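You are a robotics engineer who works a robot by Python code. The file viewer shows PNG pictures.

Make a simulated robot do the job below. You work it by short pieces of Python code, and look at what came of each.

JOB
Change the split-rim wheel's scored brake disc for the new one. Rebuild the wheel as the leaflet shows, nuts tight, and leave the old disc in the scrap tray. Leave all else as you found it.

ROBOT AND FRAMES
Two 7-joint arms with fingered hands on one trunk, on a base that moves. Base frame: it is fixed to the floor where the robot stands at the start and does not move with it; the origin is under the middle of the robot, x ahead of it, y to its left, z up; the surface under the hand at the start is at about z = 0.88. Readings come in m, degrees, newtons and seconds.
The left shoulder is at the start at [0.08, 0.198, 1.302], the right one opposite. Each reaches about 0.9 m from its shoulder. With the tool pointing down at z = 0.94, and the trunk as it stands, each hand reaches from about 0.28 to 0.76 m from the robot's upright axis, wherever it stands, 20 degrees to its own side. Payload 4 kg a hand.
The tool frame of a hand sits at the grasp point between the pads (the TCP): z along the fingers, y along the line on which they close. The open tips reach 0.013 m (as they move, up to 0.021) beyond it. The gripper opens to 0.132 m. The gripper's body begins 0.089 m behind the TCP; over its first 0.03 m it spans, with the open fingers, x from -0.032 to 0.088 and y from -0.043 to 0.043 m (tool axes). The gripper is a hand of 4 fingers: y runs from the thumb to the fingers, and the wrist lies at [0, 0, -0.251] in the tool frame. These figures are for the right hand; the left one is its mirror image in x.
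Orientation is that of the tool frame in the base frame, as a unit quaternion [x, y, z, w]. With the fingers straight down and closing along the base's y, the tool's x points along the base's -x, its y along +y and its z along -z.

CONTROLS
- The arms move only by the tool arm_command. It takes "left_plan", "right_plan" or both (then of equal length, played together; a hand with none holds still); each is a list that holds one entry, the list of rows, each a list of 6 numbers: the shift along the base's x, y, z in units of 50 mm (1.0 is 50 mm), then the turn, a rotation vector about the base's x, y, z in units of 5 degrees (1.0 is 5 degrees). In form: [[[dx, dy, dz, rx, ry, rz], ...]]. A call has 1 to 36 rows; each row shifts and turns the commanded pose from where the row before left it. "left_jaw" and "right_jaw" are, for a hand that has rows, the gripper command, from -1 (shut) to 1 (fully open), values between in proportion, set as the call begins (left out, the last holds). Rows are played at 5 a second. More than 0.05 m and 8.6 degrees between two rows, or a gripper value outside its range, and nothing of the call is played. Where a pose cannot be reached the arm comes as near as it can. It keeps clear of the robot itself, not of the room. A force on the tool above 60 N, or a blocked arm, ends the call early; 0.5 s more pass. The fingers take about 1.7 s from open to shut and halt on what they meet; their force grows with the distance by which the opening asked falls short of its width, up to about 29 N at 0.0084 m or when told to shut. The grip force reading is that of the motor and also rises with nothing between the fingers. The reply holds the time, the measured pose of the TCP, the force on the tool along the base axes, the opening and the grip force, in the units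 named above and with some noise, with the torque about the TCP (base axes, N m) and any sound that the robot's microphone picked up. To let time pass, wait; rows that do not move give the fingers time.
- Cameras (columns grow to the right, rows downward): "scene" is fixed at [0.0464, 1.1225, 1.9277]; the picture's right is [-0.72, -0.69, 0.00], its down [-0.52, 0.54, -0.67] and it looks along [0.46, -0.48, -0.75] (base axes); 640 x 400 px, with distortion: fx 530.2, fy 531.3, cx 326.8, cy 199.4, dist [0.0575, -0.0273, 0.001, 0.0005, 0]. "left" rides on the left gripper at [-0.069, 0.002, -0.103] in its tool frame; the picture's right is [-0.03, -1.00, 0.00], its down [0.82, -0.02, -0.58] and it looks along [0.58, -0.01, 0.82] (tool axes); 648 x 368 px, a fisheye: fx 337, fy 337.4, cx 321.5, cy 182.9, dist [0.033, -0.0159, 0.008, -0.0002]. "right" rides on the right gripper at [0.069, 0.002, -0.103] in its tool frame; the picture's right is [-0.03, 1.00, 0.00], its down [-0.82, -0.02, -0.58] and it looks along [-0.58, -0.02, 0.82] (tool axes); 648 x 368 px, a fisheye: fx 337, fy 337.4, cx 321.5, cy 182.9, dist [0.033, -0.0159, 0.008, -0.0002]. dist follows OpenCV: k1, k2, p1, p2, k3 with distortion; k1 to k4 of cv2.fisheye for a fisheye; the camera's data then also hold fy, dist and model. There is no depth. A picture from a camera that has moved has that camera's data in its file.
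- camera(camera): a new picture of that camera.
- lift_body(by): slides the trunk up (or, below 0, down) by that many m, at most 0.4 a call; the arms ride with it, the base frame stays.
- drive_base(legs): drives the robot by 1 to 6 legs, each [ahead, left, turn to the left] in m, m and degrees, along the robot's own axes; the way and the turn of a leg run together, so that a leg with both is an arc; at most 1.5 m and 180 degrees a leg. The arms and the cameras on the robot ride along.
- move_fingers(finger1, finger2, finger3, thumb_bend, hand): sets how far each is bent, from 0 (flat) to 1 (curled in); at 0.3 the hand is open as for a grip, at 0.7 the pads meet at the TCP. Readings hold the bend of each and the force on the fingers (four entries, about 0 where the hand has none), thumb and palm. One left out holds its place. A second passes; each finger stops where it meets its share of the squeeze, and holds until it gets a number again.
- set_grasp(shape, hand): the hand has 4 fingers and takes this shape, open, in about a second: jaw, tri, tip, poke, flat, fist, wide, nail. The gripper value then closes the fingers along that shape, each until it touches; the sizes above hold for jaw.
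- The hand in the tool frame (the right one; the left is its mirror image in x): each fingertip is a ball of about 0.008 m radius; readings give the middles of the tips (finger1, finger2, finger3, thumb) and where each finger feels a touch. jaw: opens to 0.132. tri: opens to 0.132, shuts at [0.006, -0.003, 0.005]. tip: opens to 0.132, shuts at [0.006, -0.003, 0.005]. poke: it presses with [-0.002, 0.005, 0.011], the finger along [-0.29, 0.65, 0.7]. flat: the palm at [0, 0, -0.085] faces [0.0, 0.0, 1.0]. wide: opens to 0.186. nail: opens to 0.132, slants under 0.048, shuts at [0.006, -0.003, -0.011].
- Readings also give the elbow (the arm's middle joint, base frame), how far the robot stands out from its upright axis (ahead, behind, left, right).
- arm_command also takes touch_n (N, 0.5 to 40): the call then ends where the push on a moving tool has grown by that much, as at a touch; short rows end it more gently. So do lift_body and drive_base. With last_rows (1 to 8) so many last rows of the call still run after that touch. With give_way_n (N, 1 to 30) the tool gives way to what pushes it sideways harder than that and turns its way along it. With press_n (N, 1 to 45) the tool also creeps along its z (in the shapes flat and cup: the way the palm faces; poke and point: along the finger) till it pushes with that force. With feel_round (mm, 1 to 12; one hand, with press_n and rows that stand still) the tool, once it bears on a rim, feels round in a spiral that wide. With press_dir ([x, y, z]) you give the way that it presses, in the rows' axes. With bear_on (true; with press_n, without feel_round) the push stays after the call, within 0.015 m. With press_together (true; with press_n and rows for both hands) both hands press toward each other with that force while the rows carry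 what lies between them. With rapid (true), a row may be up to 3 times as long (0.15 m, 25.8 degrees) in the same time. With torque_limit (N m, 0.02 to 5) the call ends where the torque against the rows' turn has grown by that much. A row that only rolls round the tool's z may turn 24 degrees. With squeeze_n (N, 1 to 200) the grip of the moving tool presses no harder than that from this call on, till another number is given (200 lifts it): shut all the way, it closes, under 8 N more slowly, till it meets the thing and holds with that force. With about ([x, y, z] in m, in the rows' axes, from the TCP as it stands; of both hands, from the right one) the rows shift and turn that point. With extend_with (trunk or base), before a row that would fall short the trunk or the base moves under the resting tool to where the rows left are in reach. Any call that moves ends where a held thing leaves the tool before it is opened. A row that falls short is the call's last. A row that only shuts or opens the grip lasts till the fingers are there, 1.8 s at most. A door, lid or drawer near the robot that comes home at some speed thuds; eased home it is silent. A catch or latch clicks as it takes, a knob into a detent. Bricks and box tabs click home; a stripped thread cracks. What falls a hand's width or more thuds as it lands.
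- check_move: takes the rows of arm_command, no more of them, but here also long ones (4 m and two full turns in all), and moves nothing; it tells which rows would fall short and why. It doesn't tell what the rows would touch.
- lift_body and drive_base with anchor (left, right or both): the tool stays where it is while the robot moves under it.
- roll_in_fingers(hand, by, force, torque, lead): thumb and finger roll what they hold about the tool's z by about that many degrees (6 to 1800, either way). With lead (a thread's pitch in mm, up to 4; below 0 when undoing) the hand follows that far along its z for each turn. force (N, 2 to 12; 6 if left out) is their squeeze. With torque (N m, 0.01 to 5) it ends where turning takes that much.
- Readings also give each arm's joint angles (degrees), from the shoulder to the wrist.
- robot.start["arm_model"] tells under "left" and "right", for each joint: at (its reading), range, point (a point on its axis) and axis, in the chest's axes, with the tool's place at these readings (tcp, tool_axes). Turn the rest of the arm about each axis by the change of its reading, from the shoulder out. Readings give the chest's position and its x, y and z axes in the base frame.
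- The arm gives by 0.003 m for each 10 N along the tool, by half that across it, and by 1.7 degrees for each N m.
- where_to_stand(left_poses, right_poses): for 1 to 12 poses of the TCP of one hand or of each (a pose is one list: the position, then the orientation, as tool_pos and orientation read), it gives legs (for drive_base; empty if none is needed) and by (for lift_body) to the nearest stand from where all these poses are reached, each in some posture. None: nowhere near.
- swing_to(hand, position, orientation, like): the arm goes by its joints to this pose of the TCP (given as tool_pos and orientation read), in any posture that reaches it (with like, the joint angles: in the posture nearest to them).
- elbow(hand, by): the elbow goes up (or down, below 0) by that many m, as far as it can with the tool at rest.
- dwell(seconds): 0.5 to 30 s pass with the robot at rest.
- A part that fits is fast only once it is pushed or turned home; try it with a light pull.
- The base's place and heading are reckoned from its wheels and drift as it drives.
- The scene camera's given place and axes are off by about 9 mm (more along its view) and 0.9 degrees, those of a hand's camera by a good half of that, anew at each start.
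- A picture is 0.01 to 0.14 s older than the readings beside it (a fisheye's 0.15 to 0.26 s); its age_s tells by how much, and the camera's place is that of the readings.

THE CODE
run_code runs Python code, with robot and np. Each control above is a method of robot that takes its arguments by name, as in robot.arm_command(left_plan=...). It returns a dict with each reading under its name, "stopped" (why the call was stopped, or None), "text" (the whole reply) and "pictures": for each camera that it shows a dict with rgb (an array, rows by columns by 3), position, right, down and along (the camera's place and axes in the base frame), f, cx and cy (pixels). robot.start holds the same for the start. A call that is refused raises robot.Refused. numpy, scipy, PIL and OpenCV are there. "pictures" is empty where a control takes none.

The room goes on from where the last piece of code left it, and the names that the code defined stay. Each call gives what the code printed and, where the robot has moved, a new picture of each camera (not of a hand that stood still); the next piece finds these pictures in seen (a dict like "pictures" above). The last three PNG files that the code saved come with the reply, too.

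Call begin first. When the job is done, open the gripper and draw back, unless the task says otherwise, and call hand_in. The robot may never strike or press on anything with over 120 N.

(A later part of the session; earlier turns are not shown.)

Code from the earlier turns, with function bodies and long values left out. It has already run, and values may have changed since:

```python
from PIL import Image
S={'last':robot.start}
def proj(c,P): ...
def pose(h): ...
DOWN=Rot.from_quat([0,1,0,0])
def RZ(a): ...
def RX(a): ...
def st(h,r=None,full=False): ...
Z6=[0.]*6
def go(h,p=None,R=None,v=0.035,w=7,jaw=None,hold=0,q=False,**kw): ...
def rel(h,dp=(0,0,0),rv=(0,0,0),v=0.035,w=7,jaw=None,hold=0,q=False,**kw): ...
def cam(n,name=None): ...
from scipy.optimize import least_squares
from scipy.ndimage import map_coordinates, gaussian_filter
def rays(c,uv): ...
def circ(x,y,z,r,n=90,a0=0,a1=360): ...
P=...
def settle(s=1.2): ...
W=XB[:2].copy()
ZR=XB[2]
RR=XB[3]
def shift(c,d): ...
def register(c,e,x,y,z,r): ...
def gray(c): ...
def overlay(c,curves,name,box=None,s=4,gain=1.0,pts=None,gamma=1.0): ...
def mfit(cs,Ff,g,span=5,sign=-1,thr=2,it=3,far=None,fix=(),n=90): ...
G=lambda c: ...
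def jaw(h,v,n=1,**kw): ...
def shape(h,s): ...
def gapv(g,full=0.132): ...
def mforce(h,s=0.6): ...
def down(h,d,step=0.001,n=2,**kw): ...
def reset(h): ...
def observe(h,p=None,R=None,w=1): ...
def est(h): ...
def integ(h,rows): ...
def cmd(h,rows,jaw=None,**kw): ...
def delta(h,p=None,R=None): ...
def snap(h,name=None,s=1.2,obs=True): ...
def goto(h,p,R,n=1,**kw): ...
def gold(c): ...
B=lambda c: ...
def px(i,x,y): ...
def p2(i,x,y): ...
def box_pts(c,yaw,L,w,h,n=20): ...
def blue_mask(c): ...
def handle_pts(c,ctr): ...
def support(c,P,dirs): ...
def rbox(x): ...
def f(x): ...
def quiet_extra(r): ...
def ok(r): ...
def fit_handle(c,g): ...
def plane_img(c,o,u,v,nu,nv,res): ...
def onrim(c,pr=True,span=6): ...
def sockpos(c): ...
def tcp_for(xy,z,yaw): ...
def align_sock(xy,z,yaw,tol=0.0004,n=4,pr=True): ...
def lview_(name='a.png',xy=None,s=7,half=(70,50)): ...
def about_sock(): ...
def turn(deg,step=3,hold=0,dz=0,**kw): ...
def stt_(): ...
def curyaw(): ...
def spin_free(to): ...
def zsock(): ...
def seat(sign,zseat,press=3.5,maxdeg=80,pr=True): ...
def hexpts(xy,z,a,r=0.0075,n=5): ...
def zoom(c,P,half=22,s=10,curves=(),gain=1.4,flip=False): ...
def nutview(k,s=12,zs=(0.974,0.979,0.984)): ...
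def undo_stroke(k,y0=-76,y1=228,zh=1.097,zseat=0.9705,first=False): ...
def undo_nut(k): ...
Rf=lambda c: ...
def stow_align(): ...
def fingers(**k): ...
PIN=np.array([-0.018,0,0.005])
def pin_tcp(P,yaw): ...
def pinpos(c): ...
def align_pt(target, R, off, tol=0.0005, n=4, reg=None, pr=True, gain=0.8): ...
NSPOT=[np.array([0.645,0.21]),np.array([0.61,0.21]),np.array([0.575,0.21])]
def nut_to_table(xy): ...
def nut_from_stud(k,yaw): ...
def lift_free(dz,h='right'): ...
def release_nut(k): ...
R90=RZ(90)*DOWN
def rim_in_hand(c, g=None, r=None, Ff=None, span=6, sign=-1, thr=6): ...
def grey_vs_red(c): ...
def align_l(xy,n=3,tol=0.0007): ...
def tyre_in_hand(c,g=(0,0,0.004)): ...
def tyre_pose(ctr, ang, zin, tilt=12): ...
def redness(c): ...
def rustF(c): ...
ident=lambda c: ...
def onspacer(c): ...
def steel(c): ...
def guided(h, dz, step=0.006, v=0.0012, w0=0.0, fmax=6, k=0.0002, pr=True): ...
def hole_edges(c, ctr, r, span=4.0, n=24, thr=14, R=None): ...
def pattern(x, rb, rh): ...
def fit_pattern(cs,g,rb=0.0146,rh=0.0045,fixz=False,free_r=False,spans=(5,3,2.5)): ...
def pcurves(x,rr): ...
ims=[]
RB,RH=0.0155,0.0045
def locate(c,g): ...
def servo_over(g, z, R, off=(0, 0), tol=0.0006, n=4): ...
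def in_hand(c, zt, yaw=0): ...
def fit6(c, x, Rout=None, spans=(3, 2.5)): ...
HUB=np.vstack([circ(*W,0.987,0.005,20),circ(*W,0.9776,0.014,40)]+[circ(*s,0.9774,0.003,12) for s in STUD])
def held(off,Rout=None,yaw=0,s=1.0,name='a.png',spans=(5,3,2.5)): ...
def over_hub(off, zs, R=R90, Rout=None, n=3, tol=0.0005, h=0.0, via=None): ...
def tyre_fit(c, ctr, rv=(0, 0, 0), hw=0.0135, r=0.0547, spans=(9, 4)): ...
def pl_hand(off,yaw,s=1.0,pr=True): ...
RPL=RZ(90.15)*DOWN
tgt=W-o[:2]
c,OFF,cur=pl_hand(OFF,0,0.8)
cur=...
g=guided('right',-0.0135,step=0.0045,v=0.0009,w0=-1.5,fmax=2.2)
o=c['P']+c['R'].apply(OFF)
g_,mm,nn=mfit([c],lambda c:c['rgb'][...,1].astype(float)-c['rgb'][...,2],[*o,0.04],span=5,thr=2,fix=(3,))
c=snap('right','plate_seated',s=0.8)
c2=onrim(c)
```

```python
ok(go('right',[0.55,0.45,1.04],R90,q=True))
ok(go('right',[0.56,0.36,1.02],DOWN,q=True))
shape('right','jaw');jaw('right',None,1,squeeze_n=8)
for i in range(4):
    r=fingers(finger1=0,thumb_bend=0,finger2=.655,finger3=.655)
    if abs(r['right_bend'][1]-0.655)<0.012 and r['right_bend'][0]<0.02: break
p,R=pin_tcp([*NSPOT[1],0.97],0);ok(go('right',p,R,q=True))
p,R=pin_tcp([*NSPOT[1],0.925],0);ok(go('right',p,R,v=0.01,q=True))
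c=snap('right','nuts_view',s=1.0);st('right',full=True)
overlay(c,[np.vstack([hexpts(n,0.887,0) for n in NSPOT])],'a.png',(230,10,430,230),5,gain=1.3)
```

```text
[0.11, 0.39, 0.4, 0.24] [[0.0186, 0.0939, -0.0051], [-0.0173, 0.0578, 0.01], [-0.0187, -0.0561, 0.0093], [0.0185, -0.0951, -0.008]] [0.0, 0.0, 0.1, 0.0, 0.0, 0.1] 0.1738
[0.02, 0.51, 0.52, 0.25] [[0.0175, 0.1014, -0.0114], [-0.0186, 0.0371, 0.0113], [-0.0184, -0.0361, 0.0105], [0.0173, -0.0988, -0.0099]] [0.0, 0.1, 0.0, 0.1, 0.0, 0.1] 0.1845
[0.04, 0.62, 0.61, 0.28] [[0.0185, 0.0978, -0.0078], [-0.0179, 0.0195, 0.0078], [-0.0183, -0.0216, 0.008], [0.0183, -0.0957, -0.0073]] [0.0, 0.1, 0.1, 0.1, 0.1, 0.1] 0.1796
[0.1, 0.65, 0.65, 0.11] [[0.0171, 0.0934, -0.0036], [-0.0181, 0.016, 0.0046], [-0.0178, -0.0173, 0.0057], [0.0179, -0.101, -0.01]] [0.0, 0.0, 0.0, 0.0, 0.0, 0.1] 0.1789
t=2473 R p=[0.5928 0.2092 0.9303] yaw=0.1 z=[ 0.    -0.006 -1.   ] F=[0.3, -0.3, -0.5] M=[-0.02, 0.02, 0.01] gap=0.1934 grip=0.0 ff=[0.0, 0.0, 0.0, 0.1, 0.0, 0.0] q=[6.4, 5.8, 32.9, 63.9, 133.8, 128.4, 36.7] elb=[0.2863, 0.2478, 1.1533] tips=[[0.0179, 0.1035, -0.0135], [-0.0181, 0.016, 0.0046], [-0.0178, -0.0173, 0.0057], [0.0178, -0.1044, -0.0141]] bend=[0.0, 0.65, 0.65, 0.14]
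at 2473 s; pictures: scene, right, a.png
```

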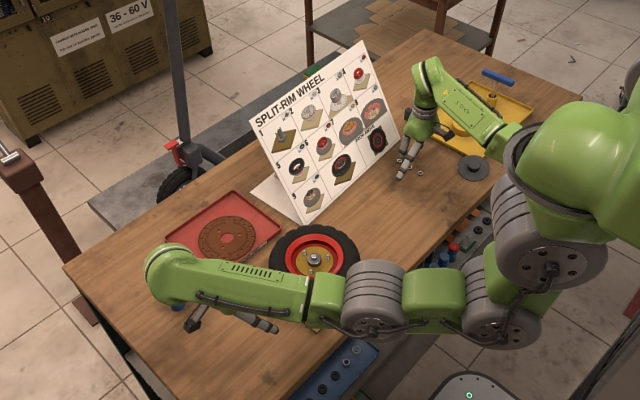

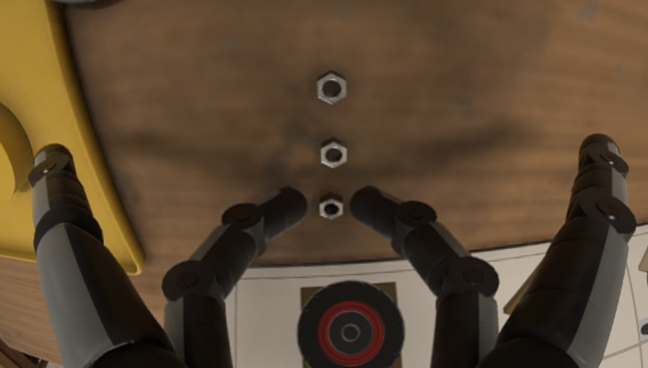

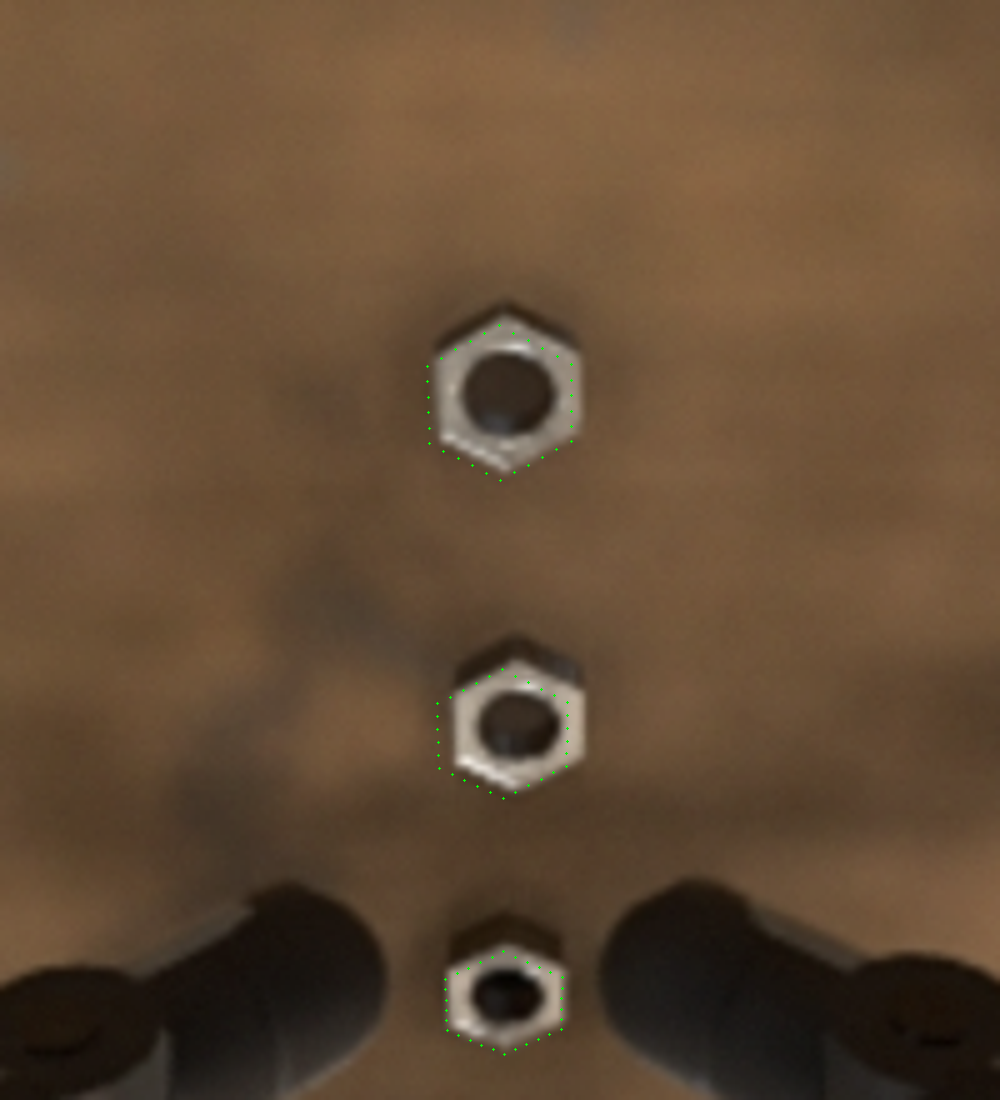

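```python
def nut_fit(c,g,a=0,spans=(6,3),r=0.0075,freez=False):
    # top-face outline of a grey nut against a darker ground (blue channel), at a known height
    Bc=c['rgb'][...,2].astype(float);y=np.array([g[0],g[1],a,g[2]],float)
    for sp_ in spans:
        E=[];ap=r*np.cos(np.pi/6)
        for k in range(6):
            an=np.radians(y[2]+30+60*k);n=np.array([np.cos(an),np.sin(an),0]);t=np.array([-n[1],n[0],0])
            for s_ in np.linspace(-0.0024,0.0024,5):
                P=np.array([y[0],y[1],y[3]])+n*ap+t*s_;p=proj(c,[P])[0];q=proj(c,[P+n*1e-4])[0]-p;q/=np.linalg.norm(q)
                s=np.arange(-sp_,sp_+.01,0.25);Q=p+s[:,None]*q;v=map_coordinates(Bc,[Q[:,1],Q[:,0]],order=1);gr=-gaussian_filter(np.gradient(v)*4,2);i=int(np.argmax(gr))
                if gr[i]<5 or i<1 or i>len(s)-2: continue
                o=0.5*(gr[i-1]-gr[i+1])/(gr[i-1]-2*gr[i]+gr[i+1]-1e-9);E.append((k,p+(s[i]+o*0.25)*q))
        ks=np.array([e[0] for e in E]);d=rays(c,np.array([e[1] for e in E]));p0=c['position']
        def f(w):
            z=w[3] if freez else g[2];P=p0+d*((z-p0[2])/d[:,2])[:,None];an=np.radians(w[2]+30+60*ks)
            return np.r_[((P[:,0]-w[0])*np.cos(an)+(P[:,1]-w[1])*np.sin(an)-ap)*1000,(w[3]-g[2])*30]
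        s=least_squares(f,y,loss='cauchy',f_scale=0.25,x_scale=[.001,.001,3,.001]);y=s.x
    return np.array([y[0],y[1],y[3] if freez else g[2]]),y[2],round(float(np.median(np.abs(s.fun))),3),len(E)
NP=[]
for n in NSPOT:
    o=nut_fit(c,[*n,0.887]);NP.append(o);print(o)
def over_nut(j,z=0.905,n=4):
    P,a=NP[j][0],NP[j][1];p,R=pin_tcp([*P[:2],z],a);ok(go('right',p,R,v=0.008,q=True))
    for i in range(n):
        c=snap('right',s=1.0);o=nut_fit(c,P,a);mid=c['P']+c['R'].apply(c['tips'][1:3].mean(0)*[0,1,0]+[PIN[0],0,PIN[2]]);e=o[0]-mid;print('  nut',o,'err',(e*1000).round(2))
        if np.linalg.norm(e[:2])<0.0005 or i==n-1: break
        ok(rel('right',[*(e[:2]*0.7),0],q=True))
    return c,o
c,o=over_nut(2)
Image.fromarray(zoom(c,o[0],70,7,curves=[hexpts(o[0][:2],o[0][2],o[1])])).save('a.png')
```

```text
(array([0.6439, 0.2102, 0.887 ]), np.float64(-0.2289622267948728), 0.11, 30)
(array([0.609 , 0.2117, 0.887 ]), np.float64(0.98683964345951), 0.063, 30)
(array([0.5741, 0.2108, 0.887 ]), np.float64(1.4695347427539234), 0.074, 30)
  nut (array([0.5743, 0.2109, 0.887 ]), np.float64(0.4096043762355822), 0.092, 30) err [ -1.55   0.49 -18.23]
  nut (array([0.5739, 0.2111, 0.887 ]), np.float64(0.7825674326856206), 0.087, 30) err [ -0.78   0.55 -18.32]
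  nut (array([0.5741, 0.2106, 0.887 ]), np.float64(0.5034843419966446), 0.096, 30) err [  1.49   0.01 -19.43]
  nut (array([0.575 , 0.2108, 0.887 ]), np.float64(0.8580816310040339), 0.072, 30) err [  0.44  -0.62 -19.79]
at 2480 s; pictures: scene, right, a.png
```

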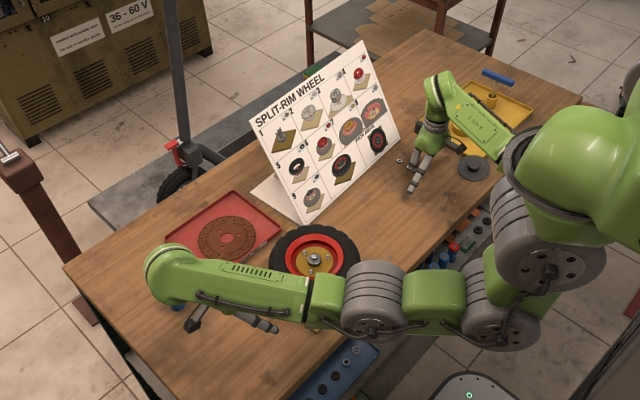

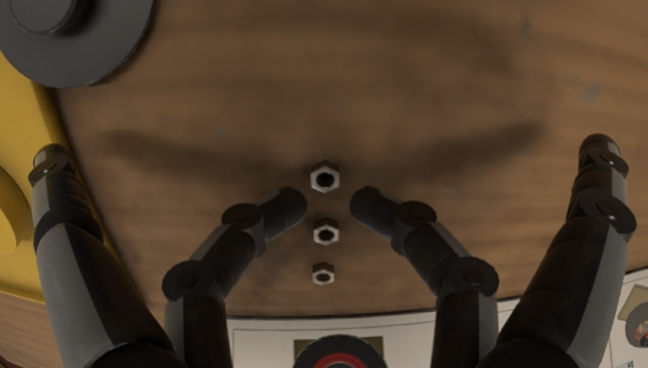

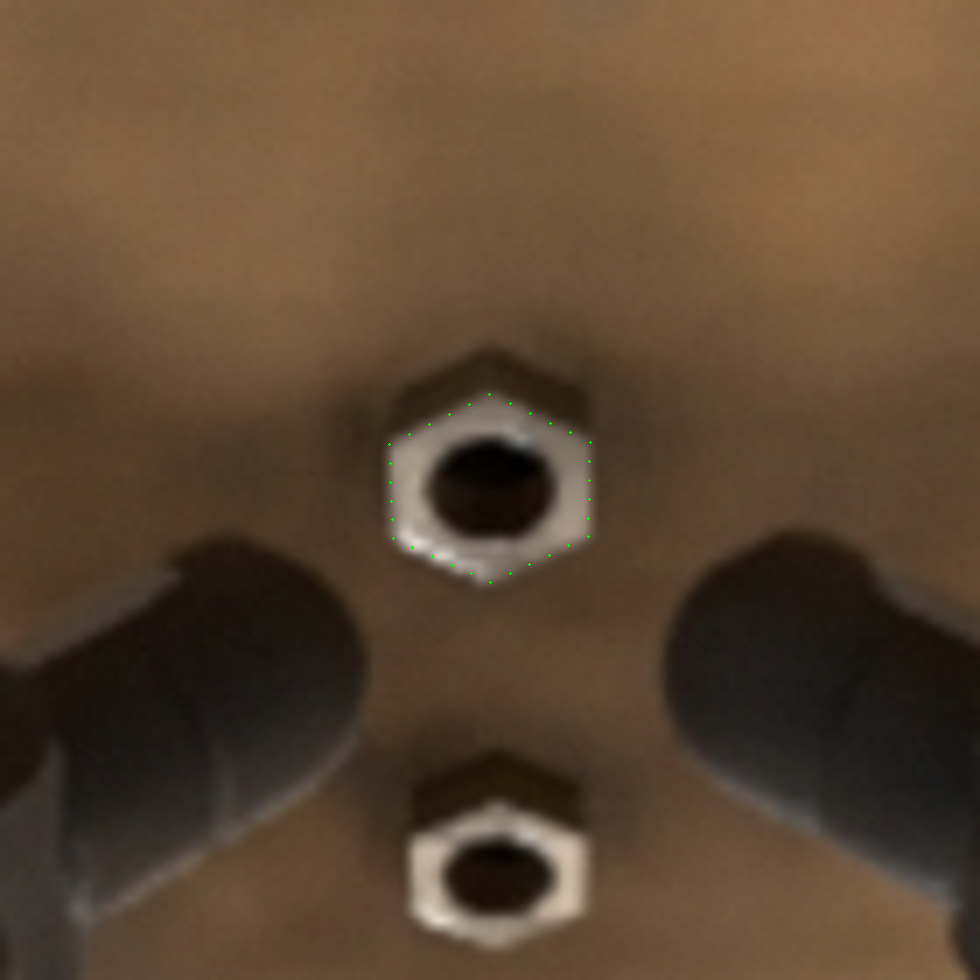

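```python
def nut_in_hand(c,a,zt=0.008):
    g=c['P']+c['R'].apply([PIN[0],0,zt]);P,an,m,n=nut_fit(c,g,a,spans=(7,3));off=c['R'].inv().apply(P-c['P'])
    print('  nut off',(off*1000).round(2),'ang',round(an,1),m,n);return P,an,off
def pick_nut(a):
    ok(rel('right',(0,0,-0.010),v=0.003,touch_n=2.5,q=True))
    r=down('right',0.014,0.0006,1.3)
    c=snap('right',s=0.5,obs=False);ims=[zoom(c,pinpos(c),45,7)];print(c['P'],c['F'])
    for i in range(4):
        fingers(finger2=0.75,finger3=0.75);r=settle(0.6);print(r['right_mean force'],r.get('right_touch'),r['right_finger forces'])
        if min(r['right_finger forces'][1:3])>2: break
    c=snap('right',s=0.3,obs=False);ims.append(zoom(c,pinpos(c),45,7));print('nut top in tool z',c['P'][2]-0.887)
    ok(rel('right',(0,0,0.004),v=0.001,hold=1,q=True));ok(rel('right',(0,0,0.004),v=0.002,hold=1,q=True))
    c=snap('right',s=1.0,obs=False);st('right');print(S['last'].get('right_touch'))
    return c,ims
c,ims=pick_nut(0.8)
P,an,off=nut_in_hand(c,0.8)
ims.append(zoom(c,pinpos(c),45,7,curves=[hexpts(P[:2],P[2],an)]))
Image.fromarray(np.hstack(ims)).save('a.png')
```

```text
> stopped in row 14 (right hand): the force on the tool changed by as much as was asked; the commanded pose now lies on the row's line, as far along as the tool got
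t=2485 R p=[0.5551 0.2107 0.8942] yaw=1.4 z=[ 0.002  0.002 -1.   ] F=[-0.8, 0.1, 0.3] M=[0.01, -0.01, 0.03] gap=0.1933 grip=0.1 ff=[0.0, 0.1, 0.0, 0.1, 0.0, 0.0] STOP=stopped in row 14 (right hand): the force on the tool changed by as much as was asked; the commanded pose now lies on the row's line, as far along as the tool got
[0.556  0.211  0.8942] [-0.36 -0.31  0.13]
[0.0, 0.7, 0.7, 0.16] [[0.0179, 0.1035, -0.0135], [-0.0178, 0.0085, 0.0029], [-0.0177, -0.0087, 0.0025], [0.0178, -0.1044, -0.0141]] [0.0, 0.8, 2.1, 0.0, 0.0, 0.0] 0.1933
[-0.37, -0.1, 2.84] [None, [-0.0182, 0.0067, 0.0104], [-0.0172, -0.0065, 0.0096], None] [0.0, 1.2, 3.4, 0.0, 0.0, 0.0]
[0.0, 0.71, 0.7, 0.16] [[0.0179, 0.1035, -0.0135], [-0.0183, 0.0087, 0.0017], [-0.0178, -0.009, 0.0036], [0.0178, -0.1044, -0.0141]] [0.0, 2.4, 4.8, 0.0, 0.0, 0.0] 0.1934
[-0.5, 0.1, 4.57] [None, [-0.0168, 0.0061, 0.0114], [-0.0182, -0.0062, 0.0106], None] [0.1, 2.5, 4.9, 0.0, 0.0, 0.0]
Traceback (most recent call last):
  File "code142", line 15, in <module>
    c,ims=pick_nut(0.8)
          ~~~~~~~~^^^^^
  File "code142", line 11, in pick_nut
    c=snap('right',s=0.3,obs=False);ims.append(zoom(c,pinpos(c),45,7));print('nut top in tool z',c['P'][2]-0.887)
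  File "code21", line 34, in snap
    if s: settle(s)
          ~~~~~~^^^
  File "code15", line 2, in settle
    def settle(s=1.2): return upd(robot.dwell(seconds=s))
                                  ~~~~~~~~~~~^^^^^^^^^^^
Refused: 0.3 is not a number from 0.5 to 30
at 2489 s; pictures: scene, right
```

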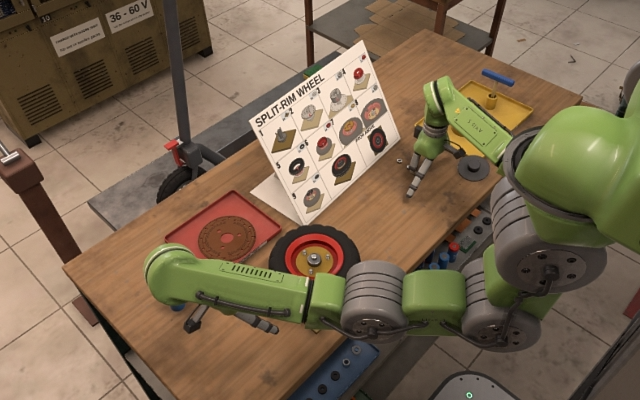

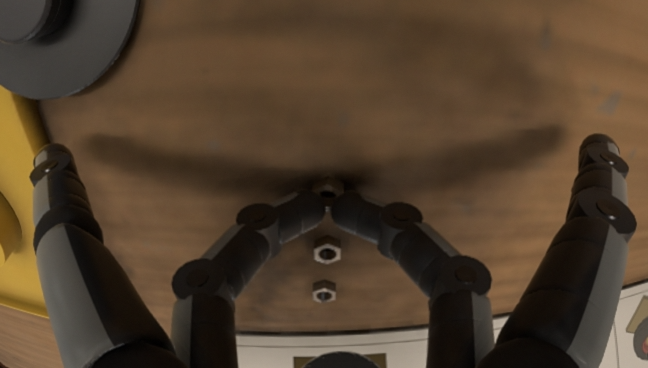

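```python
c=snap('right',s=0.5,obs=False);ims=[zoom(c,pinpos(c),35,9,gain=2.2)];print('nut top in tool z',c['P'][2]-0.887)
ok(rel('right',(0,0,0.004),v=0.001,hold=1,q=True));ok(rel('right',(0,0,0.004),v=0.002,hold=1,q=True))
c=snap('right',s=1.5,obs=False);st('right',full=True);print(S['last'].get('right_touch'))
g=c['P']+c['R'].apply([PIN[0],0,0.009])
ims.append(zoom(c,pinpos(c),35,9,gain=2.2,curves=[hexpts(g[:2],g[2],1),hexpts(g[:2],g[2]-0.0065,1)]))
Image.fromarray(np.hstack(ims)).save('a.png')
```

```text
nut top in tool z 0.0102029188062569
t=2493 R p=[0.5559 0.2103 0.9031] yaw=1.4 z=[ 0.004  0.002 -1.   ] F=[-0.4, 0.3, 0.2] M=[0.04, -0.03, -0.01] gap=0.1934 grip=1.9 ff=[0.0, 1.3, 1.5, 0.0, 0.0, 0.0] q=[7.0, -1.5, 32.2, 71.1, 135.2, 126.9, 35.8] elb=[0.2498, 0.2494, 1.1274] tips=[[0.0179, 0.1035, -0.0135], [-0.0175, 0.007, 0.002], [-0.0178, -0.0099, 0.0046], [0.0178, -0.1044, -0.0141]] bend=[0.0, 0.71, 0.69, 0.16]
[None, [-0.0175, 0.0034, 0.0102], [-0.0181, -0.0088, 0.013], None]
at 2493 s; pictures: scene, right, a.png
```

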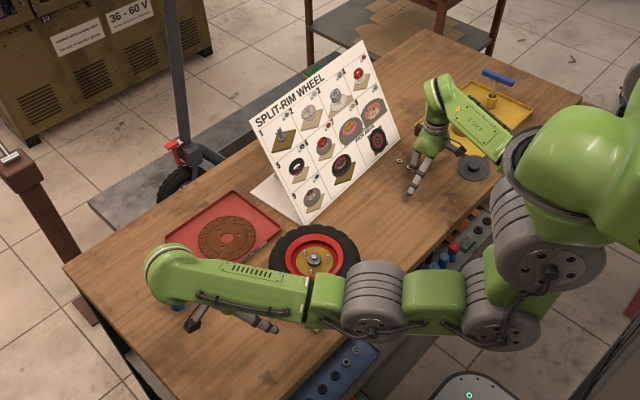

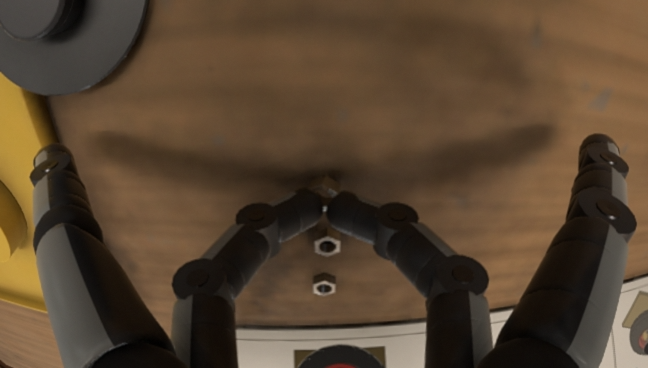

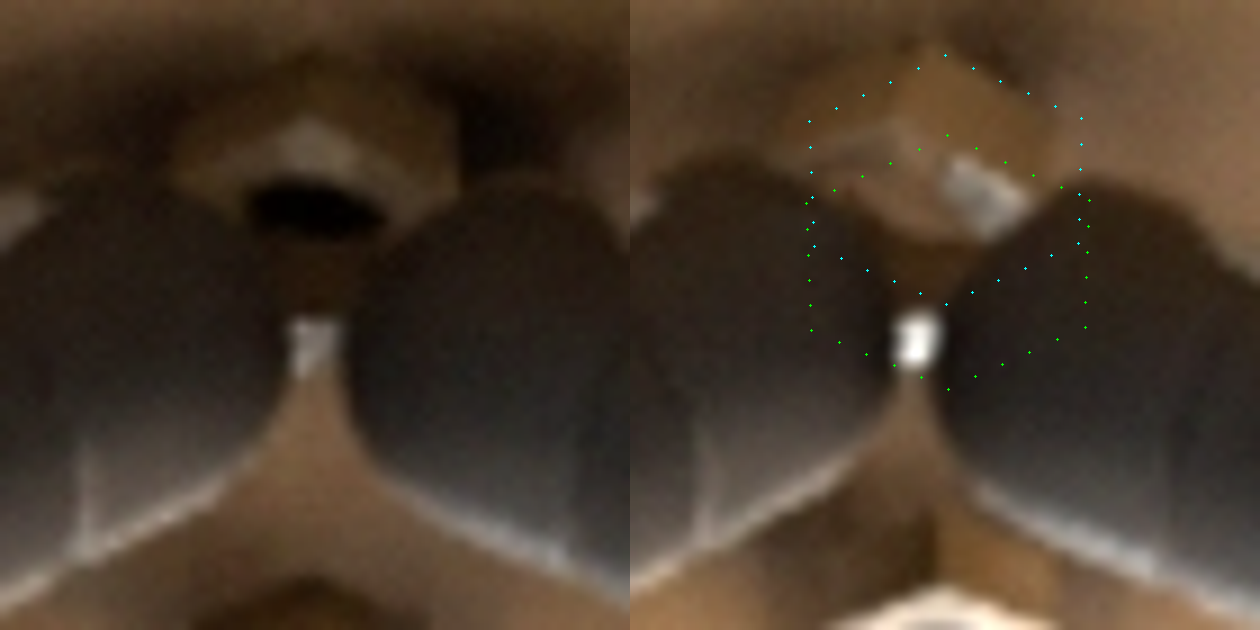

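```python
r=down('right',0.012,0.0006,1.3)
fingers(finger2=0.655,finger3=0.655);settle(0.6)
lift_free(0.03)
c=snap('right',s=0.8);o=nut_fit(c,NP[2][0],NP[2][1]);print(o);NP[2]=o
ok(rel('right',(0,0,0.03),v=0.01,q=True))
jaw('right',None,1,squeeze_n=200)
shape('right','nail');st('right',full=True)
for g in (0.048,0.023,0.013):
    jaw('right',gapv(g),3);settle(0.5);print(g,S['last']['right_finger_gap'],S['last']['right_fingertips'],S['last']['right_bend'])
jaw('right',gapv(0.023),3)
c=snap('right','nailshape',s=0.5)
cs=cam('scene');u,v=proj(cs,[c['P']])[0]
overlay(cs,[],'a.png',(u-60,v-70,u+60,v+50),8)
```

```text
> stopped in row 11 (right hand): the force on the tool changed by as much as was asked; the commanded pose now lies on the row's line, as far along as the tool got
t=2496 R p=[0.5558 0.2111 0.8979] yaw=1.4 z=[ 0.002  0.002 -1.   ] F=[1.0, 0.1, -0.4] M=[0.01, -0.02, -0.04] gap=0.1934 grip=1.1 ff=[0.1, 1.2, 1.4, 0.0, 0.0, 0.0] STOP=stopped in row 11 (right hand): the force on the tool changed by as much as was asked; the commanded pose now lies on the row's line, as far along as the tool got
[0.0, 0.65, 0.65, 0.15] [[0.0179, 0.1035, -0.0135], [-0.0181, 0.0163, 0.0061], [-0.0177, -0.0158, 0.0055], [0.0178, -0.1044, -0.0141]] [0.1, 0.1, 0.0, 0.1, 0.0, 0.0] 0.1934
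(array([0.5747, 0.2101, 0.887 ]), np.float64(-0.09292483991221094), 0.078, 29)
t=2503 R p=[0.556  0.2119 0.9571] yaw=1.4 z=[ 0.004  0.    -1.   ] F=[-0.6, 0.3, -0.8] M=[0.01, 0.01, -0.02] gap=0.1284 grip=0.0 ff=[0.0, 0.0, 0.0, 0.0, 0.0, 0.0] q=[7.0, -4.1, 41.7, 71.7, 126.2, 140.1, 26.9] elb=[0.2555, 0.2504, 1.1472] tips=[[0.018, 0.0748, 0.0039], [-0.0177, 0.0727, 0.0046], [-0.0179, -0.0723, 0.0057], [0.0186, -0.074, 0.0053]] bend=[0.29, 0.31, 0.3, 0.32]
0.048 0.0484 [[0.0177, 0.0321, -0.0111], [-0.0192, 0.0334, -0.0108], [-0.0178, -0.0315, -0.0109], [0.0182, -0.032, -0.0109]] [0.59, 0.59, 0.59, 0.4]
0.023 0.0217 [[0.0189, 0.0195, -0.0112], [-0.0176, 0.0191, -0.0109], [-0.0186, -0.019, -0.0115], [0.0193, -0.0192, -0.0107]] [0.69, 0.69, 0.69, 0.53]
0.013 0.0115 [[0.0186, 0.0135, -0.0104], [-0.0181, 0.0144, -0.0107], [-0.0184, -0.0141, -0.0104], [0.0191, -0.0145, -0.0114]] [0.72, 0.72, 0.72, 0.56]
at 2511 s; pictures: scene, right, a.png
```

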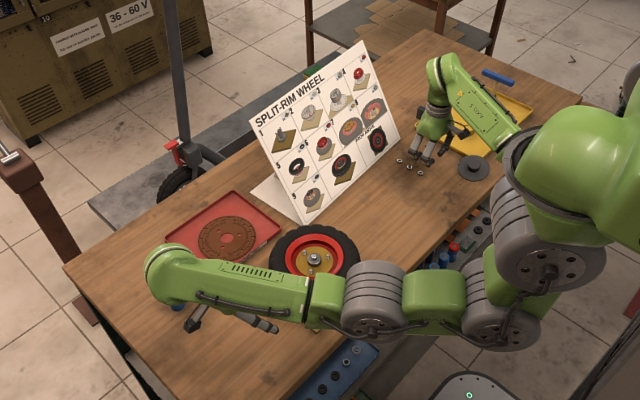

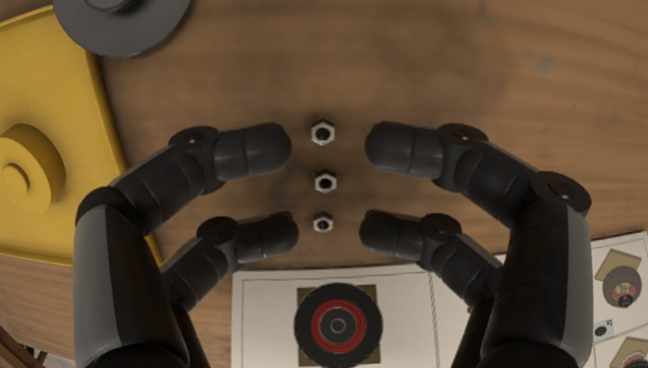

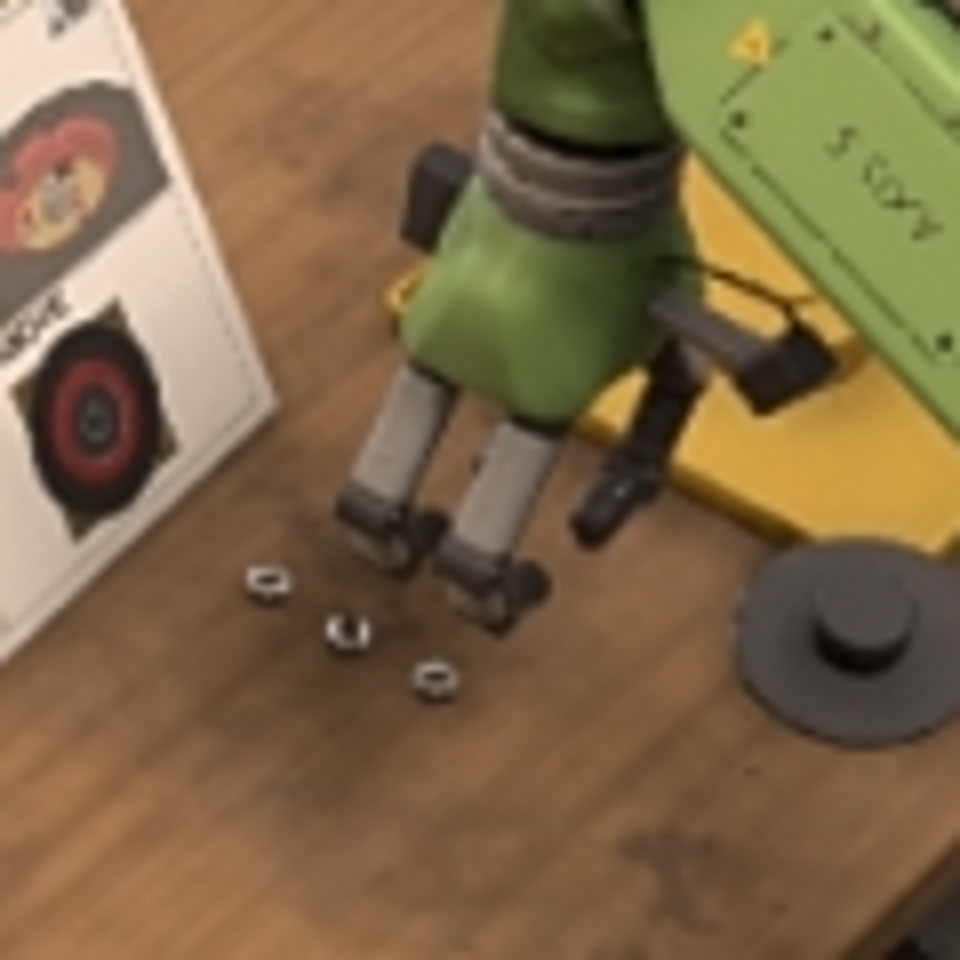

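```python
def pinch_ready(sq=20):
    shape('right','jaw');jaw('right',gapv(0.018),3,squeeze_n=sq)
    for i in range(6):
        r=fingers(finger1=0,thumb_bend=0,finger2=.655,finger3=.655)
        if abs(r['right_bend'][1]-0.655)<0.012 and r['right_fingertips'][0][1]>0.098 and r['right_fingertips'][3][1]<-0.098: break
pinch_ready()
c,o=over_nut(2,n=3)
ok(rel('right',(0,0,-0.010),v=0.003,touch_n=2.5,q=True))
r=down('right',0.014,0.0006,1.3)
c=snap('right',s=0.5,obs=False);ims=[zoom(c,pinpos(c),35,7,gain=2.0)];print(c['P'],c['F'])
for b in (0.672,0.685,0.697):
    fingers(finger2=b,finger3=b);c=snap('right',s=0.6,obs=False);r=S['last'];print(b,c['P'],r['right_mean force'],r.get('right_touch'),r['right_finger forces'])
    ims.append(zoom(c,pinpos(c),35,7,gain=2.0))
Image.fromarray(np.hstack(ims)).save('a.png')
```

```text
[0.4, 0.65, 0.65, 0.37] [[0.018, 0.0559, 0.0082], [-0.0177, 0.016, 0.0049], [-0.0174, -0.017, 0.0049], [0.0187, -0.0782, -0.0001]] [0.0, 0.0, 0.0, 0.0, 0.0, 0.0] 0.1196
[0.04, 0.65, 0.65, 0.12] [[0.0184, 0.0999, -0.01], [-0.0177, 0.016, 0.0049], [-0.0181, -0.0172, 0.007], [0.0186, -0.1049, -0.014]] [0.1, 0.0, 0.0, 0.0, 0.1, 0.0] 0.19
  nut (array([0.5754, 0.2099, 0.887 ]), np.float64(0.6137318179068791), 0.067, 30) err [  0.32   0.47 -18.44]
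  nut (array([0.5741, 0.2094, 0.887 ]), np.float64(0.4810483973324232), 0.069, 30) err [  0.67  -0.19 -18.79]
  nut (array([0.574 , 0.2094, 0.887 ]), np.float64(0.11660130546885329), 0.054, 30) err [  0.65  -0.14 -18.79]
   > stopped in row 13 (right hand): the force on the tool changed by as much as was asked; the commanded pose now lies on the row's line, as far along as the tool got
t=2528 R p=[0.5571 0.2108 0.8952] yaw=-0.1 z=[-0.006  0.    -1.   ] F=[0.6, 0.0, 0.5] M=[-0.02, 0.0, -0.02] gap=0.1915 grip=0.1 ff=[0.0, 0.0, 0.1, 0.0, 0.0, 0.0] STOP=stopped in row 13 (right hand): the force on the tool changed by as much as was asked; the commanded pose now lies on the row's line, as far along as the tool got
[0.5562 0.2103 0.8946] [-0.28  0.1   0.16]
[0.0, 0.65, 0.7, 0.25] [[0.0182, 0.104, -0.0127], [-0.018, 0.0163, 0.0036], [-0.0181, -0.0094, 0.0042], [0.0192, -0.1034, -0.0128]] [0.1, 0.4, 0.3, 0.0, 0.0, 0.0] 0.1915
0.672 [0.5575 0.2104 0.8962] [-0.1, 0.24, 1.34] [None, [-0.0202, 0.0093, 0.0151], None, None] [0.0, 2.8, 0.4, 0.0, 0.1, 0.1]
[0.0, 0.67, 0.69, 0.25] [[0.0182, 0.104, -0.0127], [-0.0183, 0.0142, 0.0048], [-0.0178, -0.0094, 0.0047], [0.0192, -0.1034, -0.0128]] [0.0, 3.1, 2.9, 0.0, 0.0, 0.1] 0.1915
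0.685 [0.5573 0.2101 0.896 ] [0.03, -0.1, 2.44] [None, [-0.0178, 0.0085, 0.0088], [-0.0181, -0.004, 0.0085], None] [0.0, 3.2, 2.8, 0.1, 0.0, 0.0]
[0.0, 0.67, 0.68, 0.26] [[0.0182, 0.104, -0.0127], [-0.018, 0.0118, 0.006], [-0.0176, -0.0109, 0.006], [0.0192, -0.1034, -0.0128]] [0.1, 2.2, 3.5, 0.0, 0.0, 0.0] 0.1915
0.697 [0.5567 0.2108 0.8975] [0.45, -0.48, 4.08] [None, [-0.0182, 0.0077, 0.0109], [-0.0174, -0.0052, 0.012], None] [0.0, 6.3, 3.3, 0.0, 0.0, 0.1]
at 2533 s; pictures: scene, right, a.png
```

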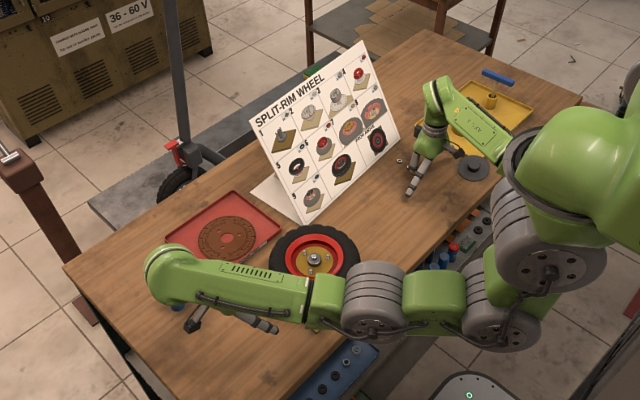

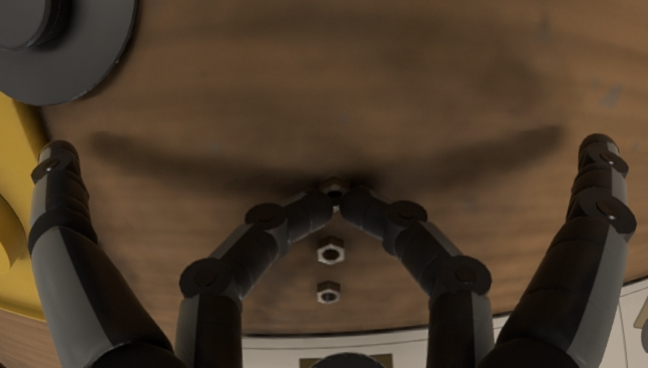

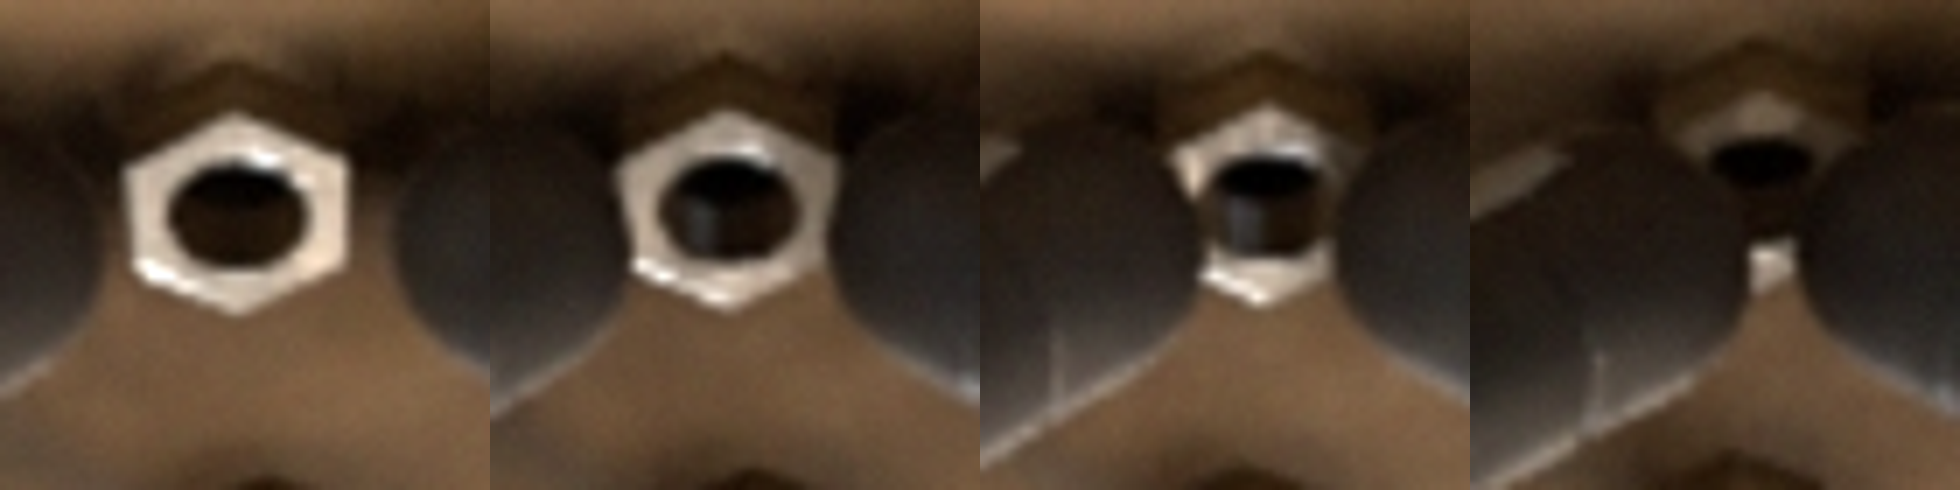

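```python
fingers(finger2=0.704,finger3=0.704);c=snap('right',s=0.6,obs=False);r=S['last'];print(c['P'],r['right_mean force'],r.get('right_touch'),r['right_finger forces'])
ims=[zoom(c,pinpos(c),35,7,gain=2.2)]
ok(rel('right',(0,0,0.004),v=0.0008,hold=1,q=True))
for i in range(3):
    c=snap('right',s=2.0,obs=False);r=S['last'];print(c['P'],r['right_mean force'],r.get('right_touch'),r['right_finger forces'],r['right_fingertips'][1:3])
    g=c['P']+c['R'].apply([PIN[0],0,0.011])
    ims.append(zoom(c,pinpos(c),35,7,gain=2.2,curves=[hexpts(g[:2],g[2],0),hexpts(g[:2],g[2]-0.0065,0)] if i==2 else []))
Image.fromarray(np.hstack(ims)).save('a.png')
```

```text
[0.0, 0.69, 0.68, 0.26] [[0.0182, 0.104, -0.0127], [-0.0181, 0.0111, 0.0049], [-0.0176, -0.0096, 0.0068], [0.0192, -0.1034, -0.0128]] [0.0, 3.7, 2.2, 0.0, 0.0, 0.0] 0.1914
[0.5573 0.2116 0.8981] [0.04, 0.11, 5.75] [None, [-0.0184, 0.0073, 0.0118], [-0.0184, -0.0061, 0.0124], None] [0.0, 7.3, 2.5, 0.1, 0.0, 0.1]
[0.5573 0.2121 0.8997] [-0.08, 0.55, 3.48] [None, [-0.0181, 0.0029, 0.0141], [-0.0174, -0.008, 0.0144], None] [0.1, 5.0, 2.6, 0.1, 0.0, 0.0] [[-0.0171, 0.0047, 0.0078], [-0.019, -0.011, 0.0068]]
[0.5573 0.2121 0.8997] [-0.05, 1.12, 3.76] [None, [-0.0184, 0.0025, 0.0145], [-0.018, -0.0075, 0.0139], None] [0.1, 5.1, 2.7, 0.0, 0.1, 0.0] [[-0.0171, 0.0047, 0.0078], [-0.019, -0.011, 0.0068]]
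[0.5573 0.2121 0.8997] [0.12, 1.07, 3.74] [None, [-0.0177, 0.0029, 0.0139], [-0.0175, -0.0076, 0.0136], None] [0.0, 5.2, 2.6, 0.0, 0.1, 0.0] [[-0.0171, 0.0047, 0.0078], [-0.019, -0.011, 0.0068]]
at 2542 s; pictures: scene, right, a.png
```

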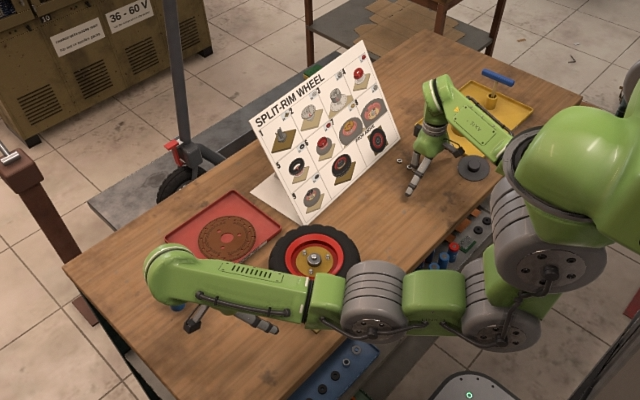

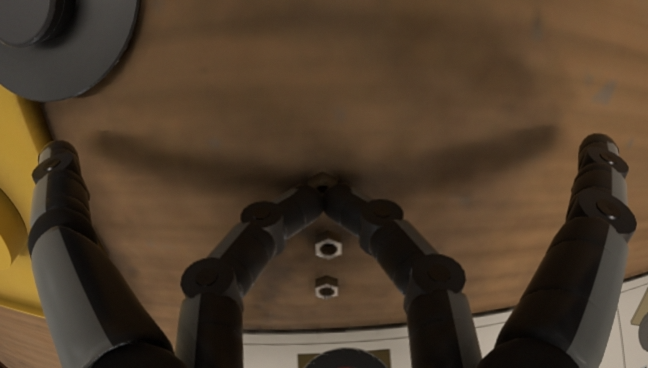

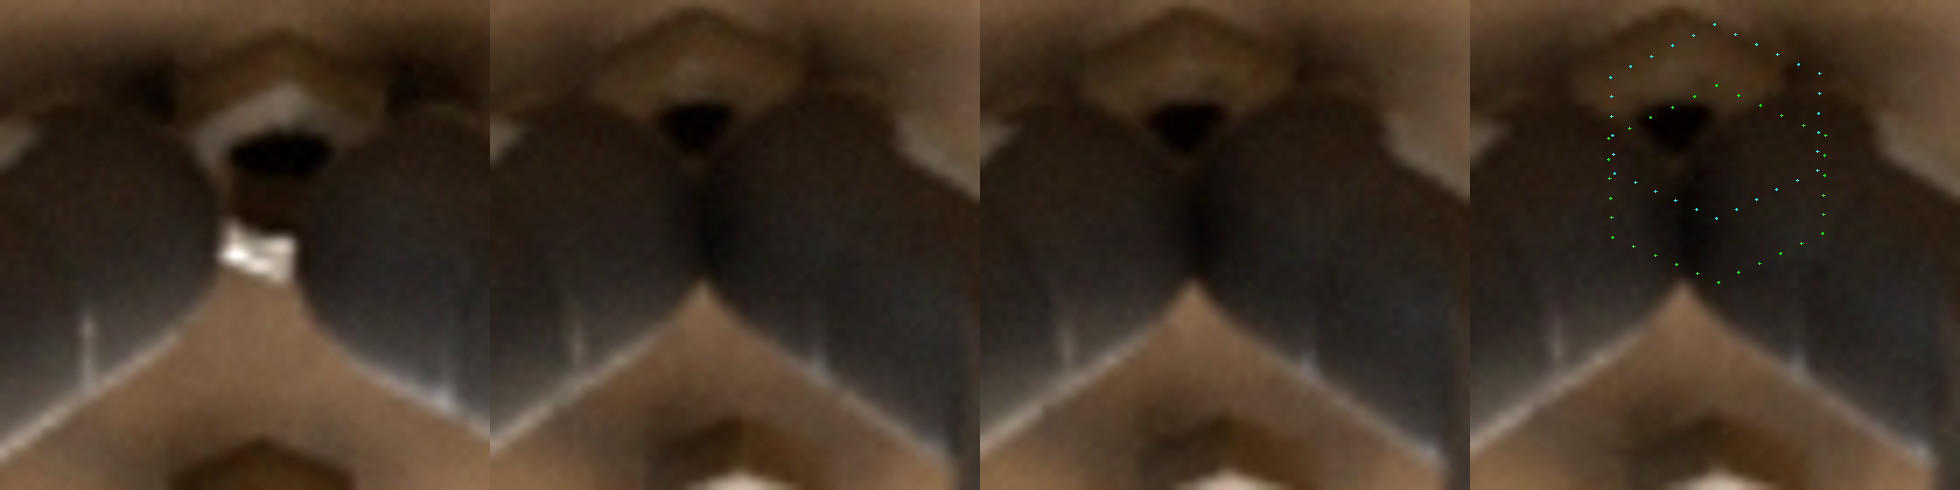

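```python
ims=[]
for i in range(3):
    r=rel('right',(0,0,0.0025),v=0.0008,hold=1,q=True);print(r['stopped'])
    c=snap('right',s=1.5,obs=False);r=S['last'];print(c['P'],r['right_mean force'],r.get('right_touch'),r['right_finger forces'],r['right_fingertips'][1:3])
    ims.append(zoom(c,pinpos(c),40,7,gain=2.2))
Image.fromarray(np.hstack(ims)).save('a.png')
```

```text
None
[0.556  0.2099 0.9014] [-0.13, -0.03, -0.13] [None, [-0.0179, 0.0019, 0.0142], [-0.0182, -0.0068, 0.0146], None] [0.0, 2.2, 2.3, 0.1, 0.0, 0.0] [[-0.0171, 0.0047, 0.0078], [-0.019, -0.011, 0.0068]]
None
[0.5573 0.2092 0.9025] [0.22, 0.01, -0.05] [None, [-0.0182, 0.002, 0.0144], [-0.0175, -0.0065, 0.014], None] [0.0, 2.2, 2.3, 0.0, 0.0, 0.0] [[-0.0171, 0.0047, 0.0078], [-0.019, -0.011, 0.0068]]
None
[0.5572 0.2101 0.9047] [0.21, 0.16, 0.14] [None, [-0.0188, 0.0017, 0.0146], [-0.0176, -0.007, 0.0138], None] [0.0, 2.2, 2.4, 0.0, 0.0, 0.1] [[-0.0171, 0.0047, 0.0078], [-0.019, -0.011, 0.0068]]
at 2550 s; pictures: scene, right, a.png
```

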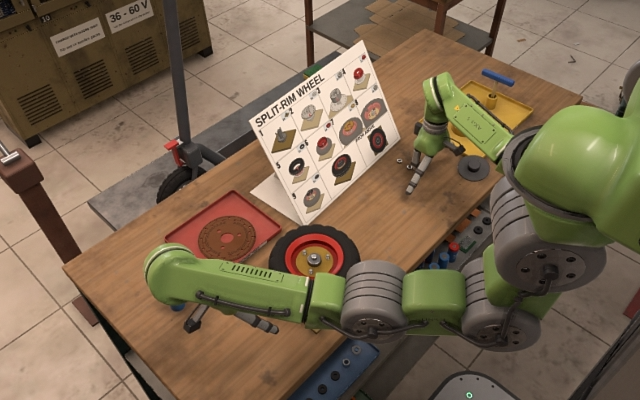

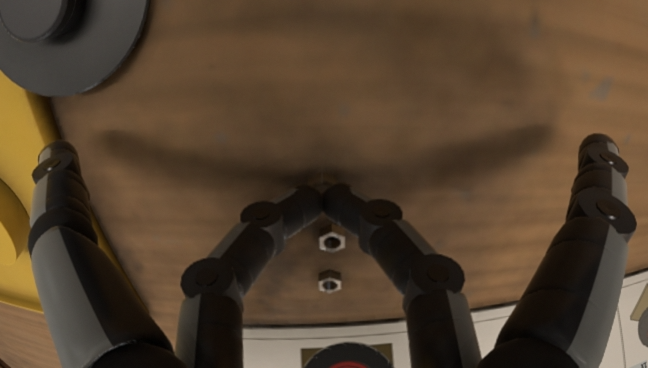

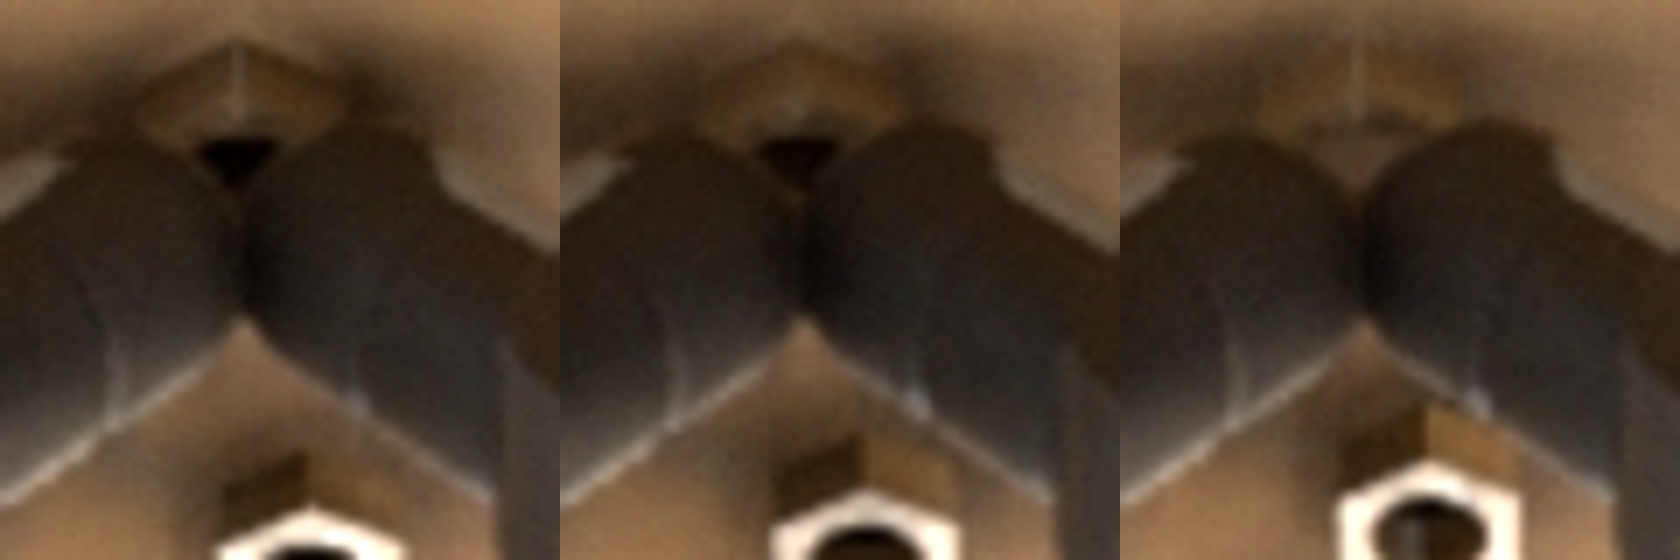

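```python
ims=[]
c0=snap('right',s=0.5,obs=False);ims.append(zoom(c0,pinpos(c0),40,7,gain=2.2))
ok(rel('right',(-0.03,0.06,0.002),v=0.008,q=True))
ok(cmd('right',[[0.3,0,0,0,0,0],[-0.3,0,0,0,0,0],[0,0.3,0,0,0,0],[0,-0.3,0,0,0,0],[0,0,0.2,0,0,0],[0,0,-0.2,0,0,0],Z6]))
c=snap('right',s=1.0,obs=False);r=S['last'];print(c['P'],r.get('right_touch'),r['right_finger forces'],r['right_fingertips'][1:3])
ims.append(zoom(c,pinpos(c),40,7,gain=2.2))
settle(6)
c=snap('right',s=1.0,obs=False);r=S['last'];print(c['P'],r.get('right_touch'),r['right_finger forces'],r['right_fingertips'][1:3])
g=c['P']+c['R'].apply([PIN[0],-0.0025,0.0138])
ims.append(zoom(c,pinpos(c),40,7,gain=2.2,curves=[hexpts(g[:2],g[2],0),hexpts(g[:2],g[2]-0.0065,0)]))
Image.fromarray(np.hstack(ims)).save('a.png')
```

```text
[0.5272 0.2696 0.9083] [None, [-0.0183, 0.002, 0.0138], [-0.018, -0.007, 0.0138], None] [0.0, 2.2, 2.1, 0.0, 0.1, 0.0] [[-0.0171, 0.0047, 0.0078], [-0.019, -0.011, 0.0068]]
[0.5272 0.2696 0.9083] [None, [-0.0178, 0.0017, 0.0143], [-0.0181, -0.0074, 0.0133], None] [0.0, 2.1, 2.2, 0.1, 0.0, 0.0] [[-0.0171, 0.0047, 0.0078], [-0.019, -0.011, 0.0068]]
at 2563 s; pictures: scene, right, a.png
```

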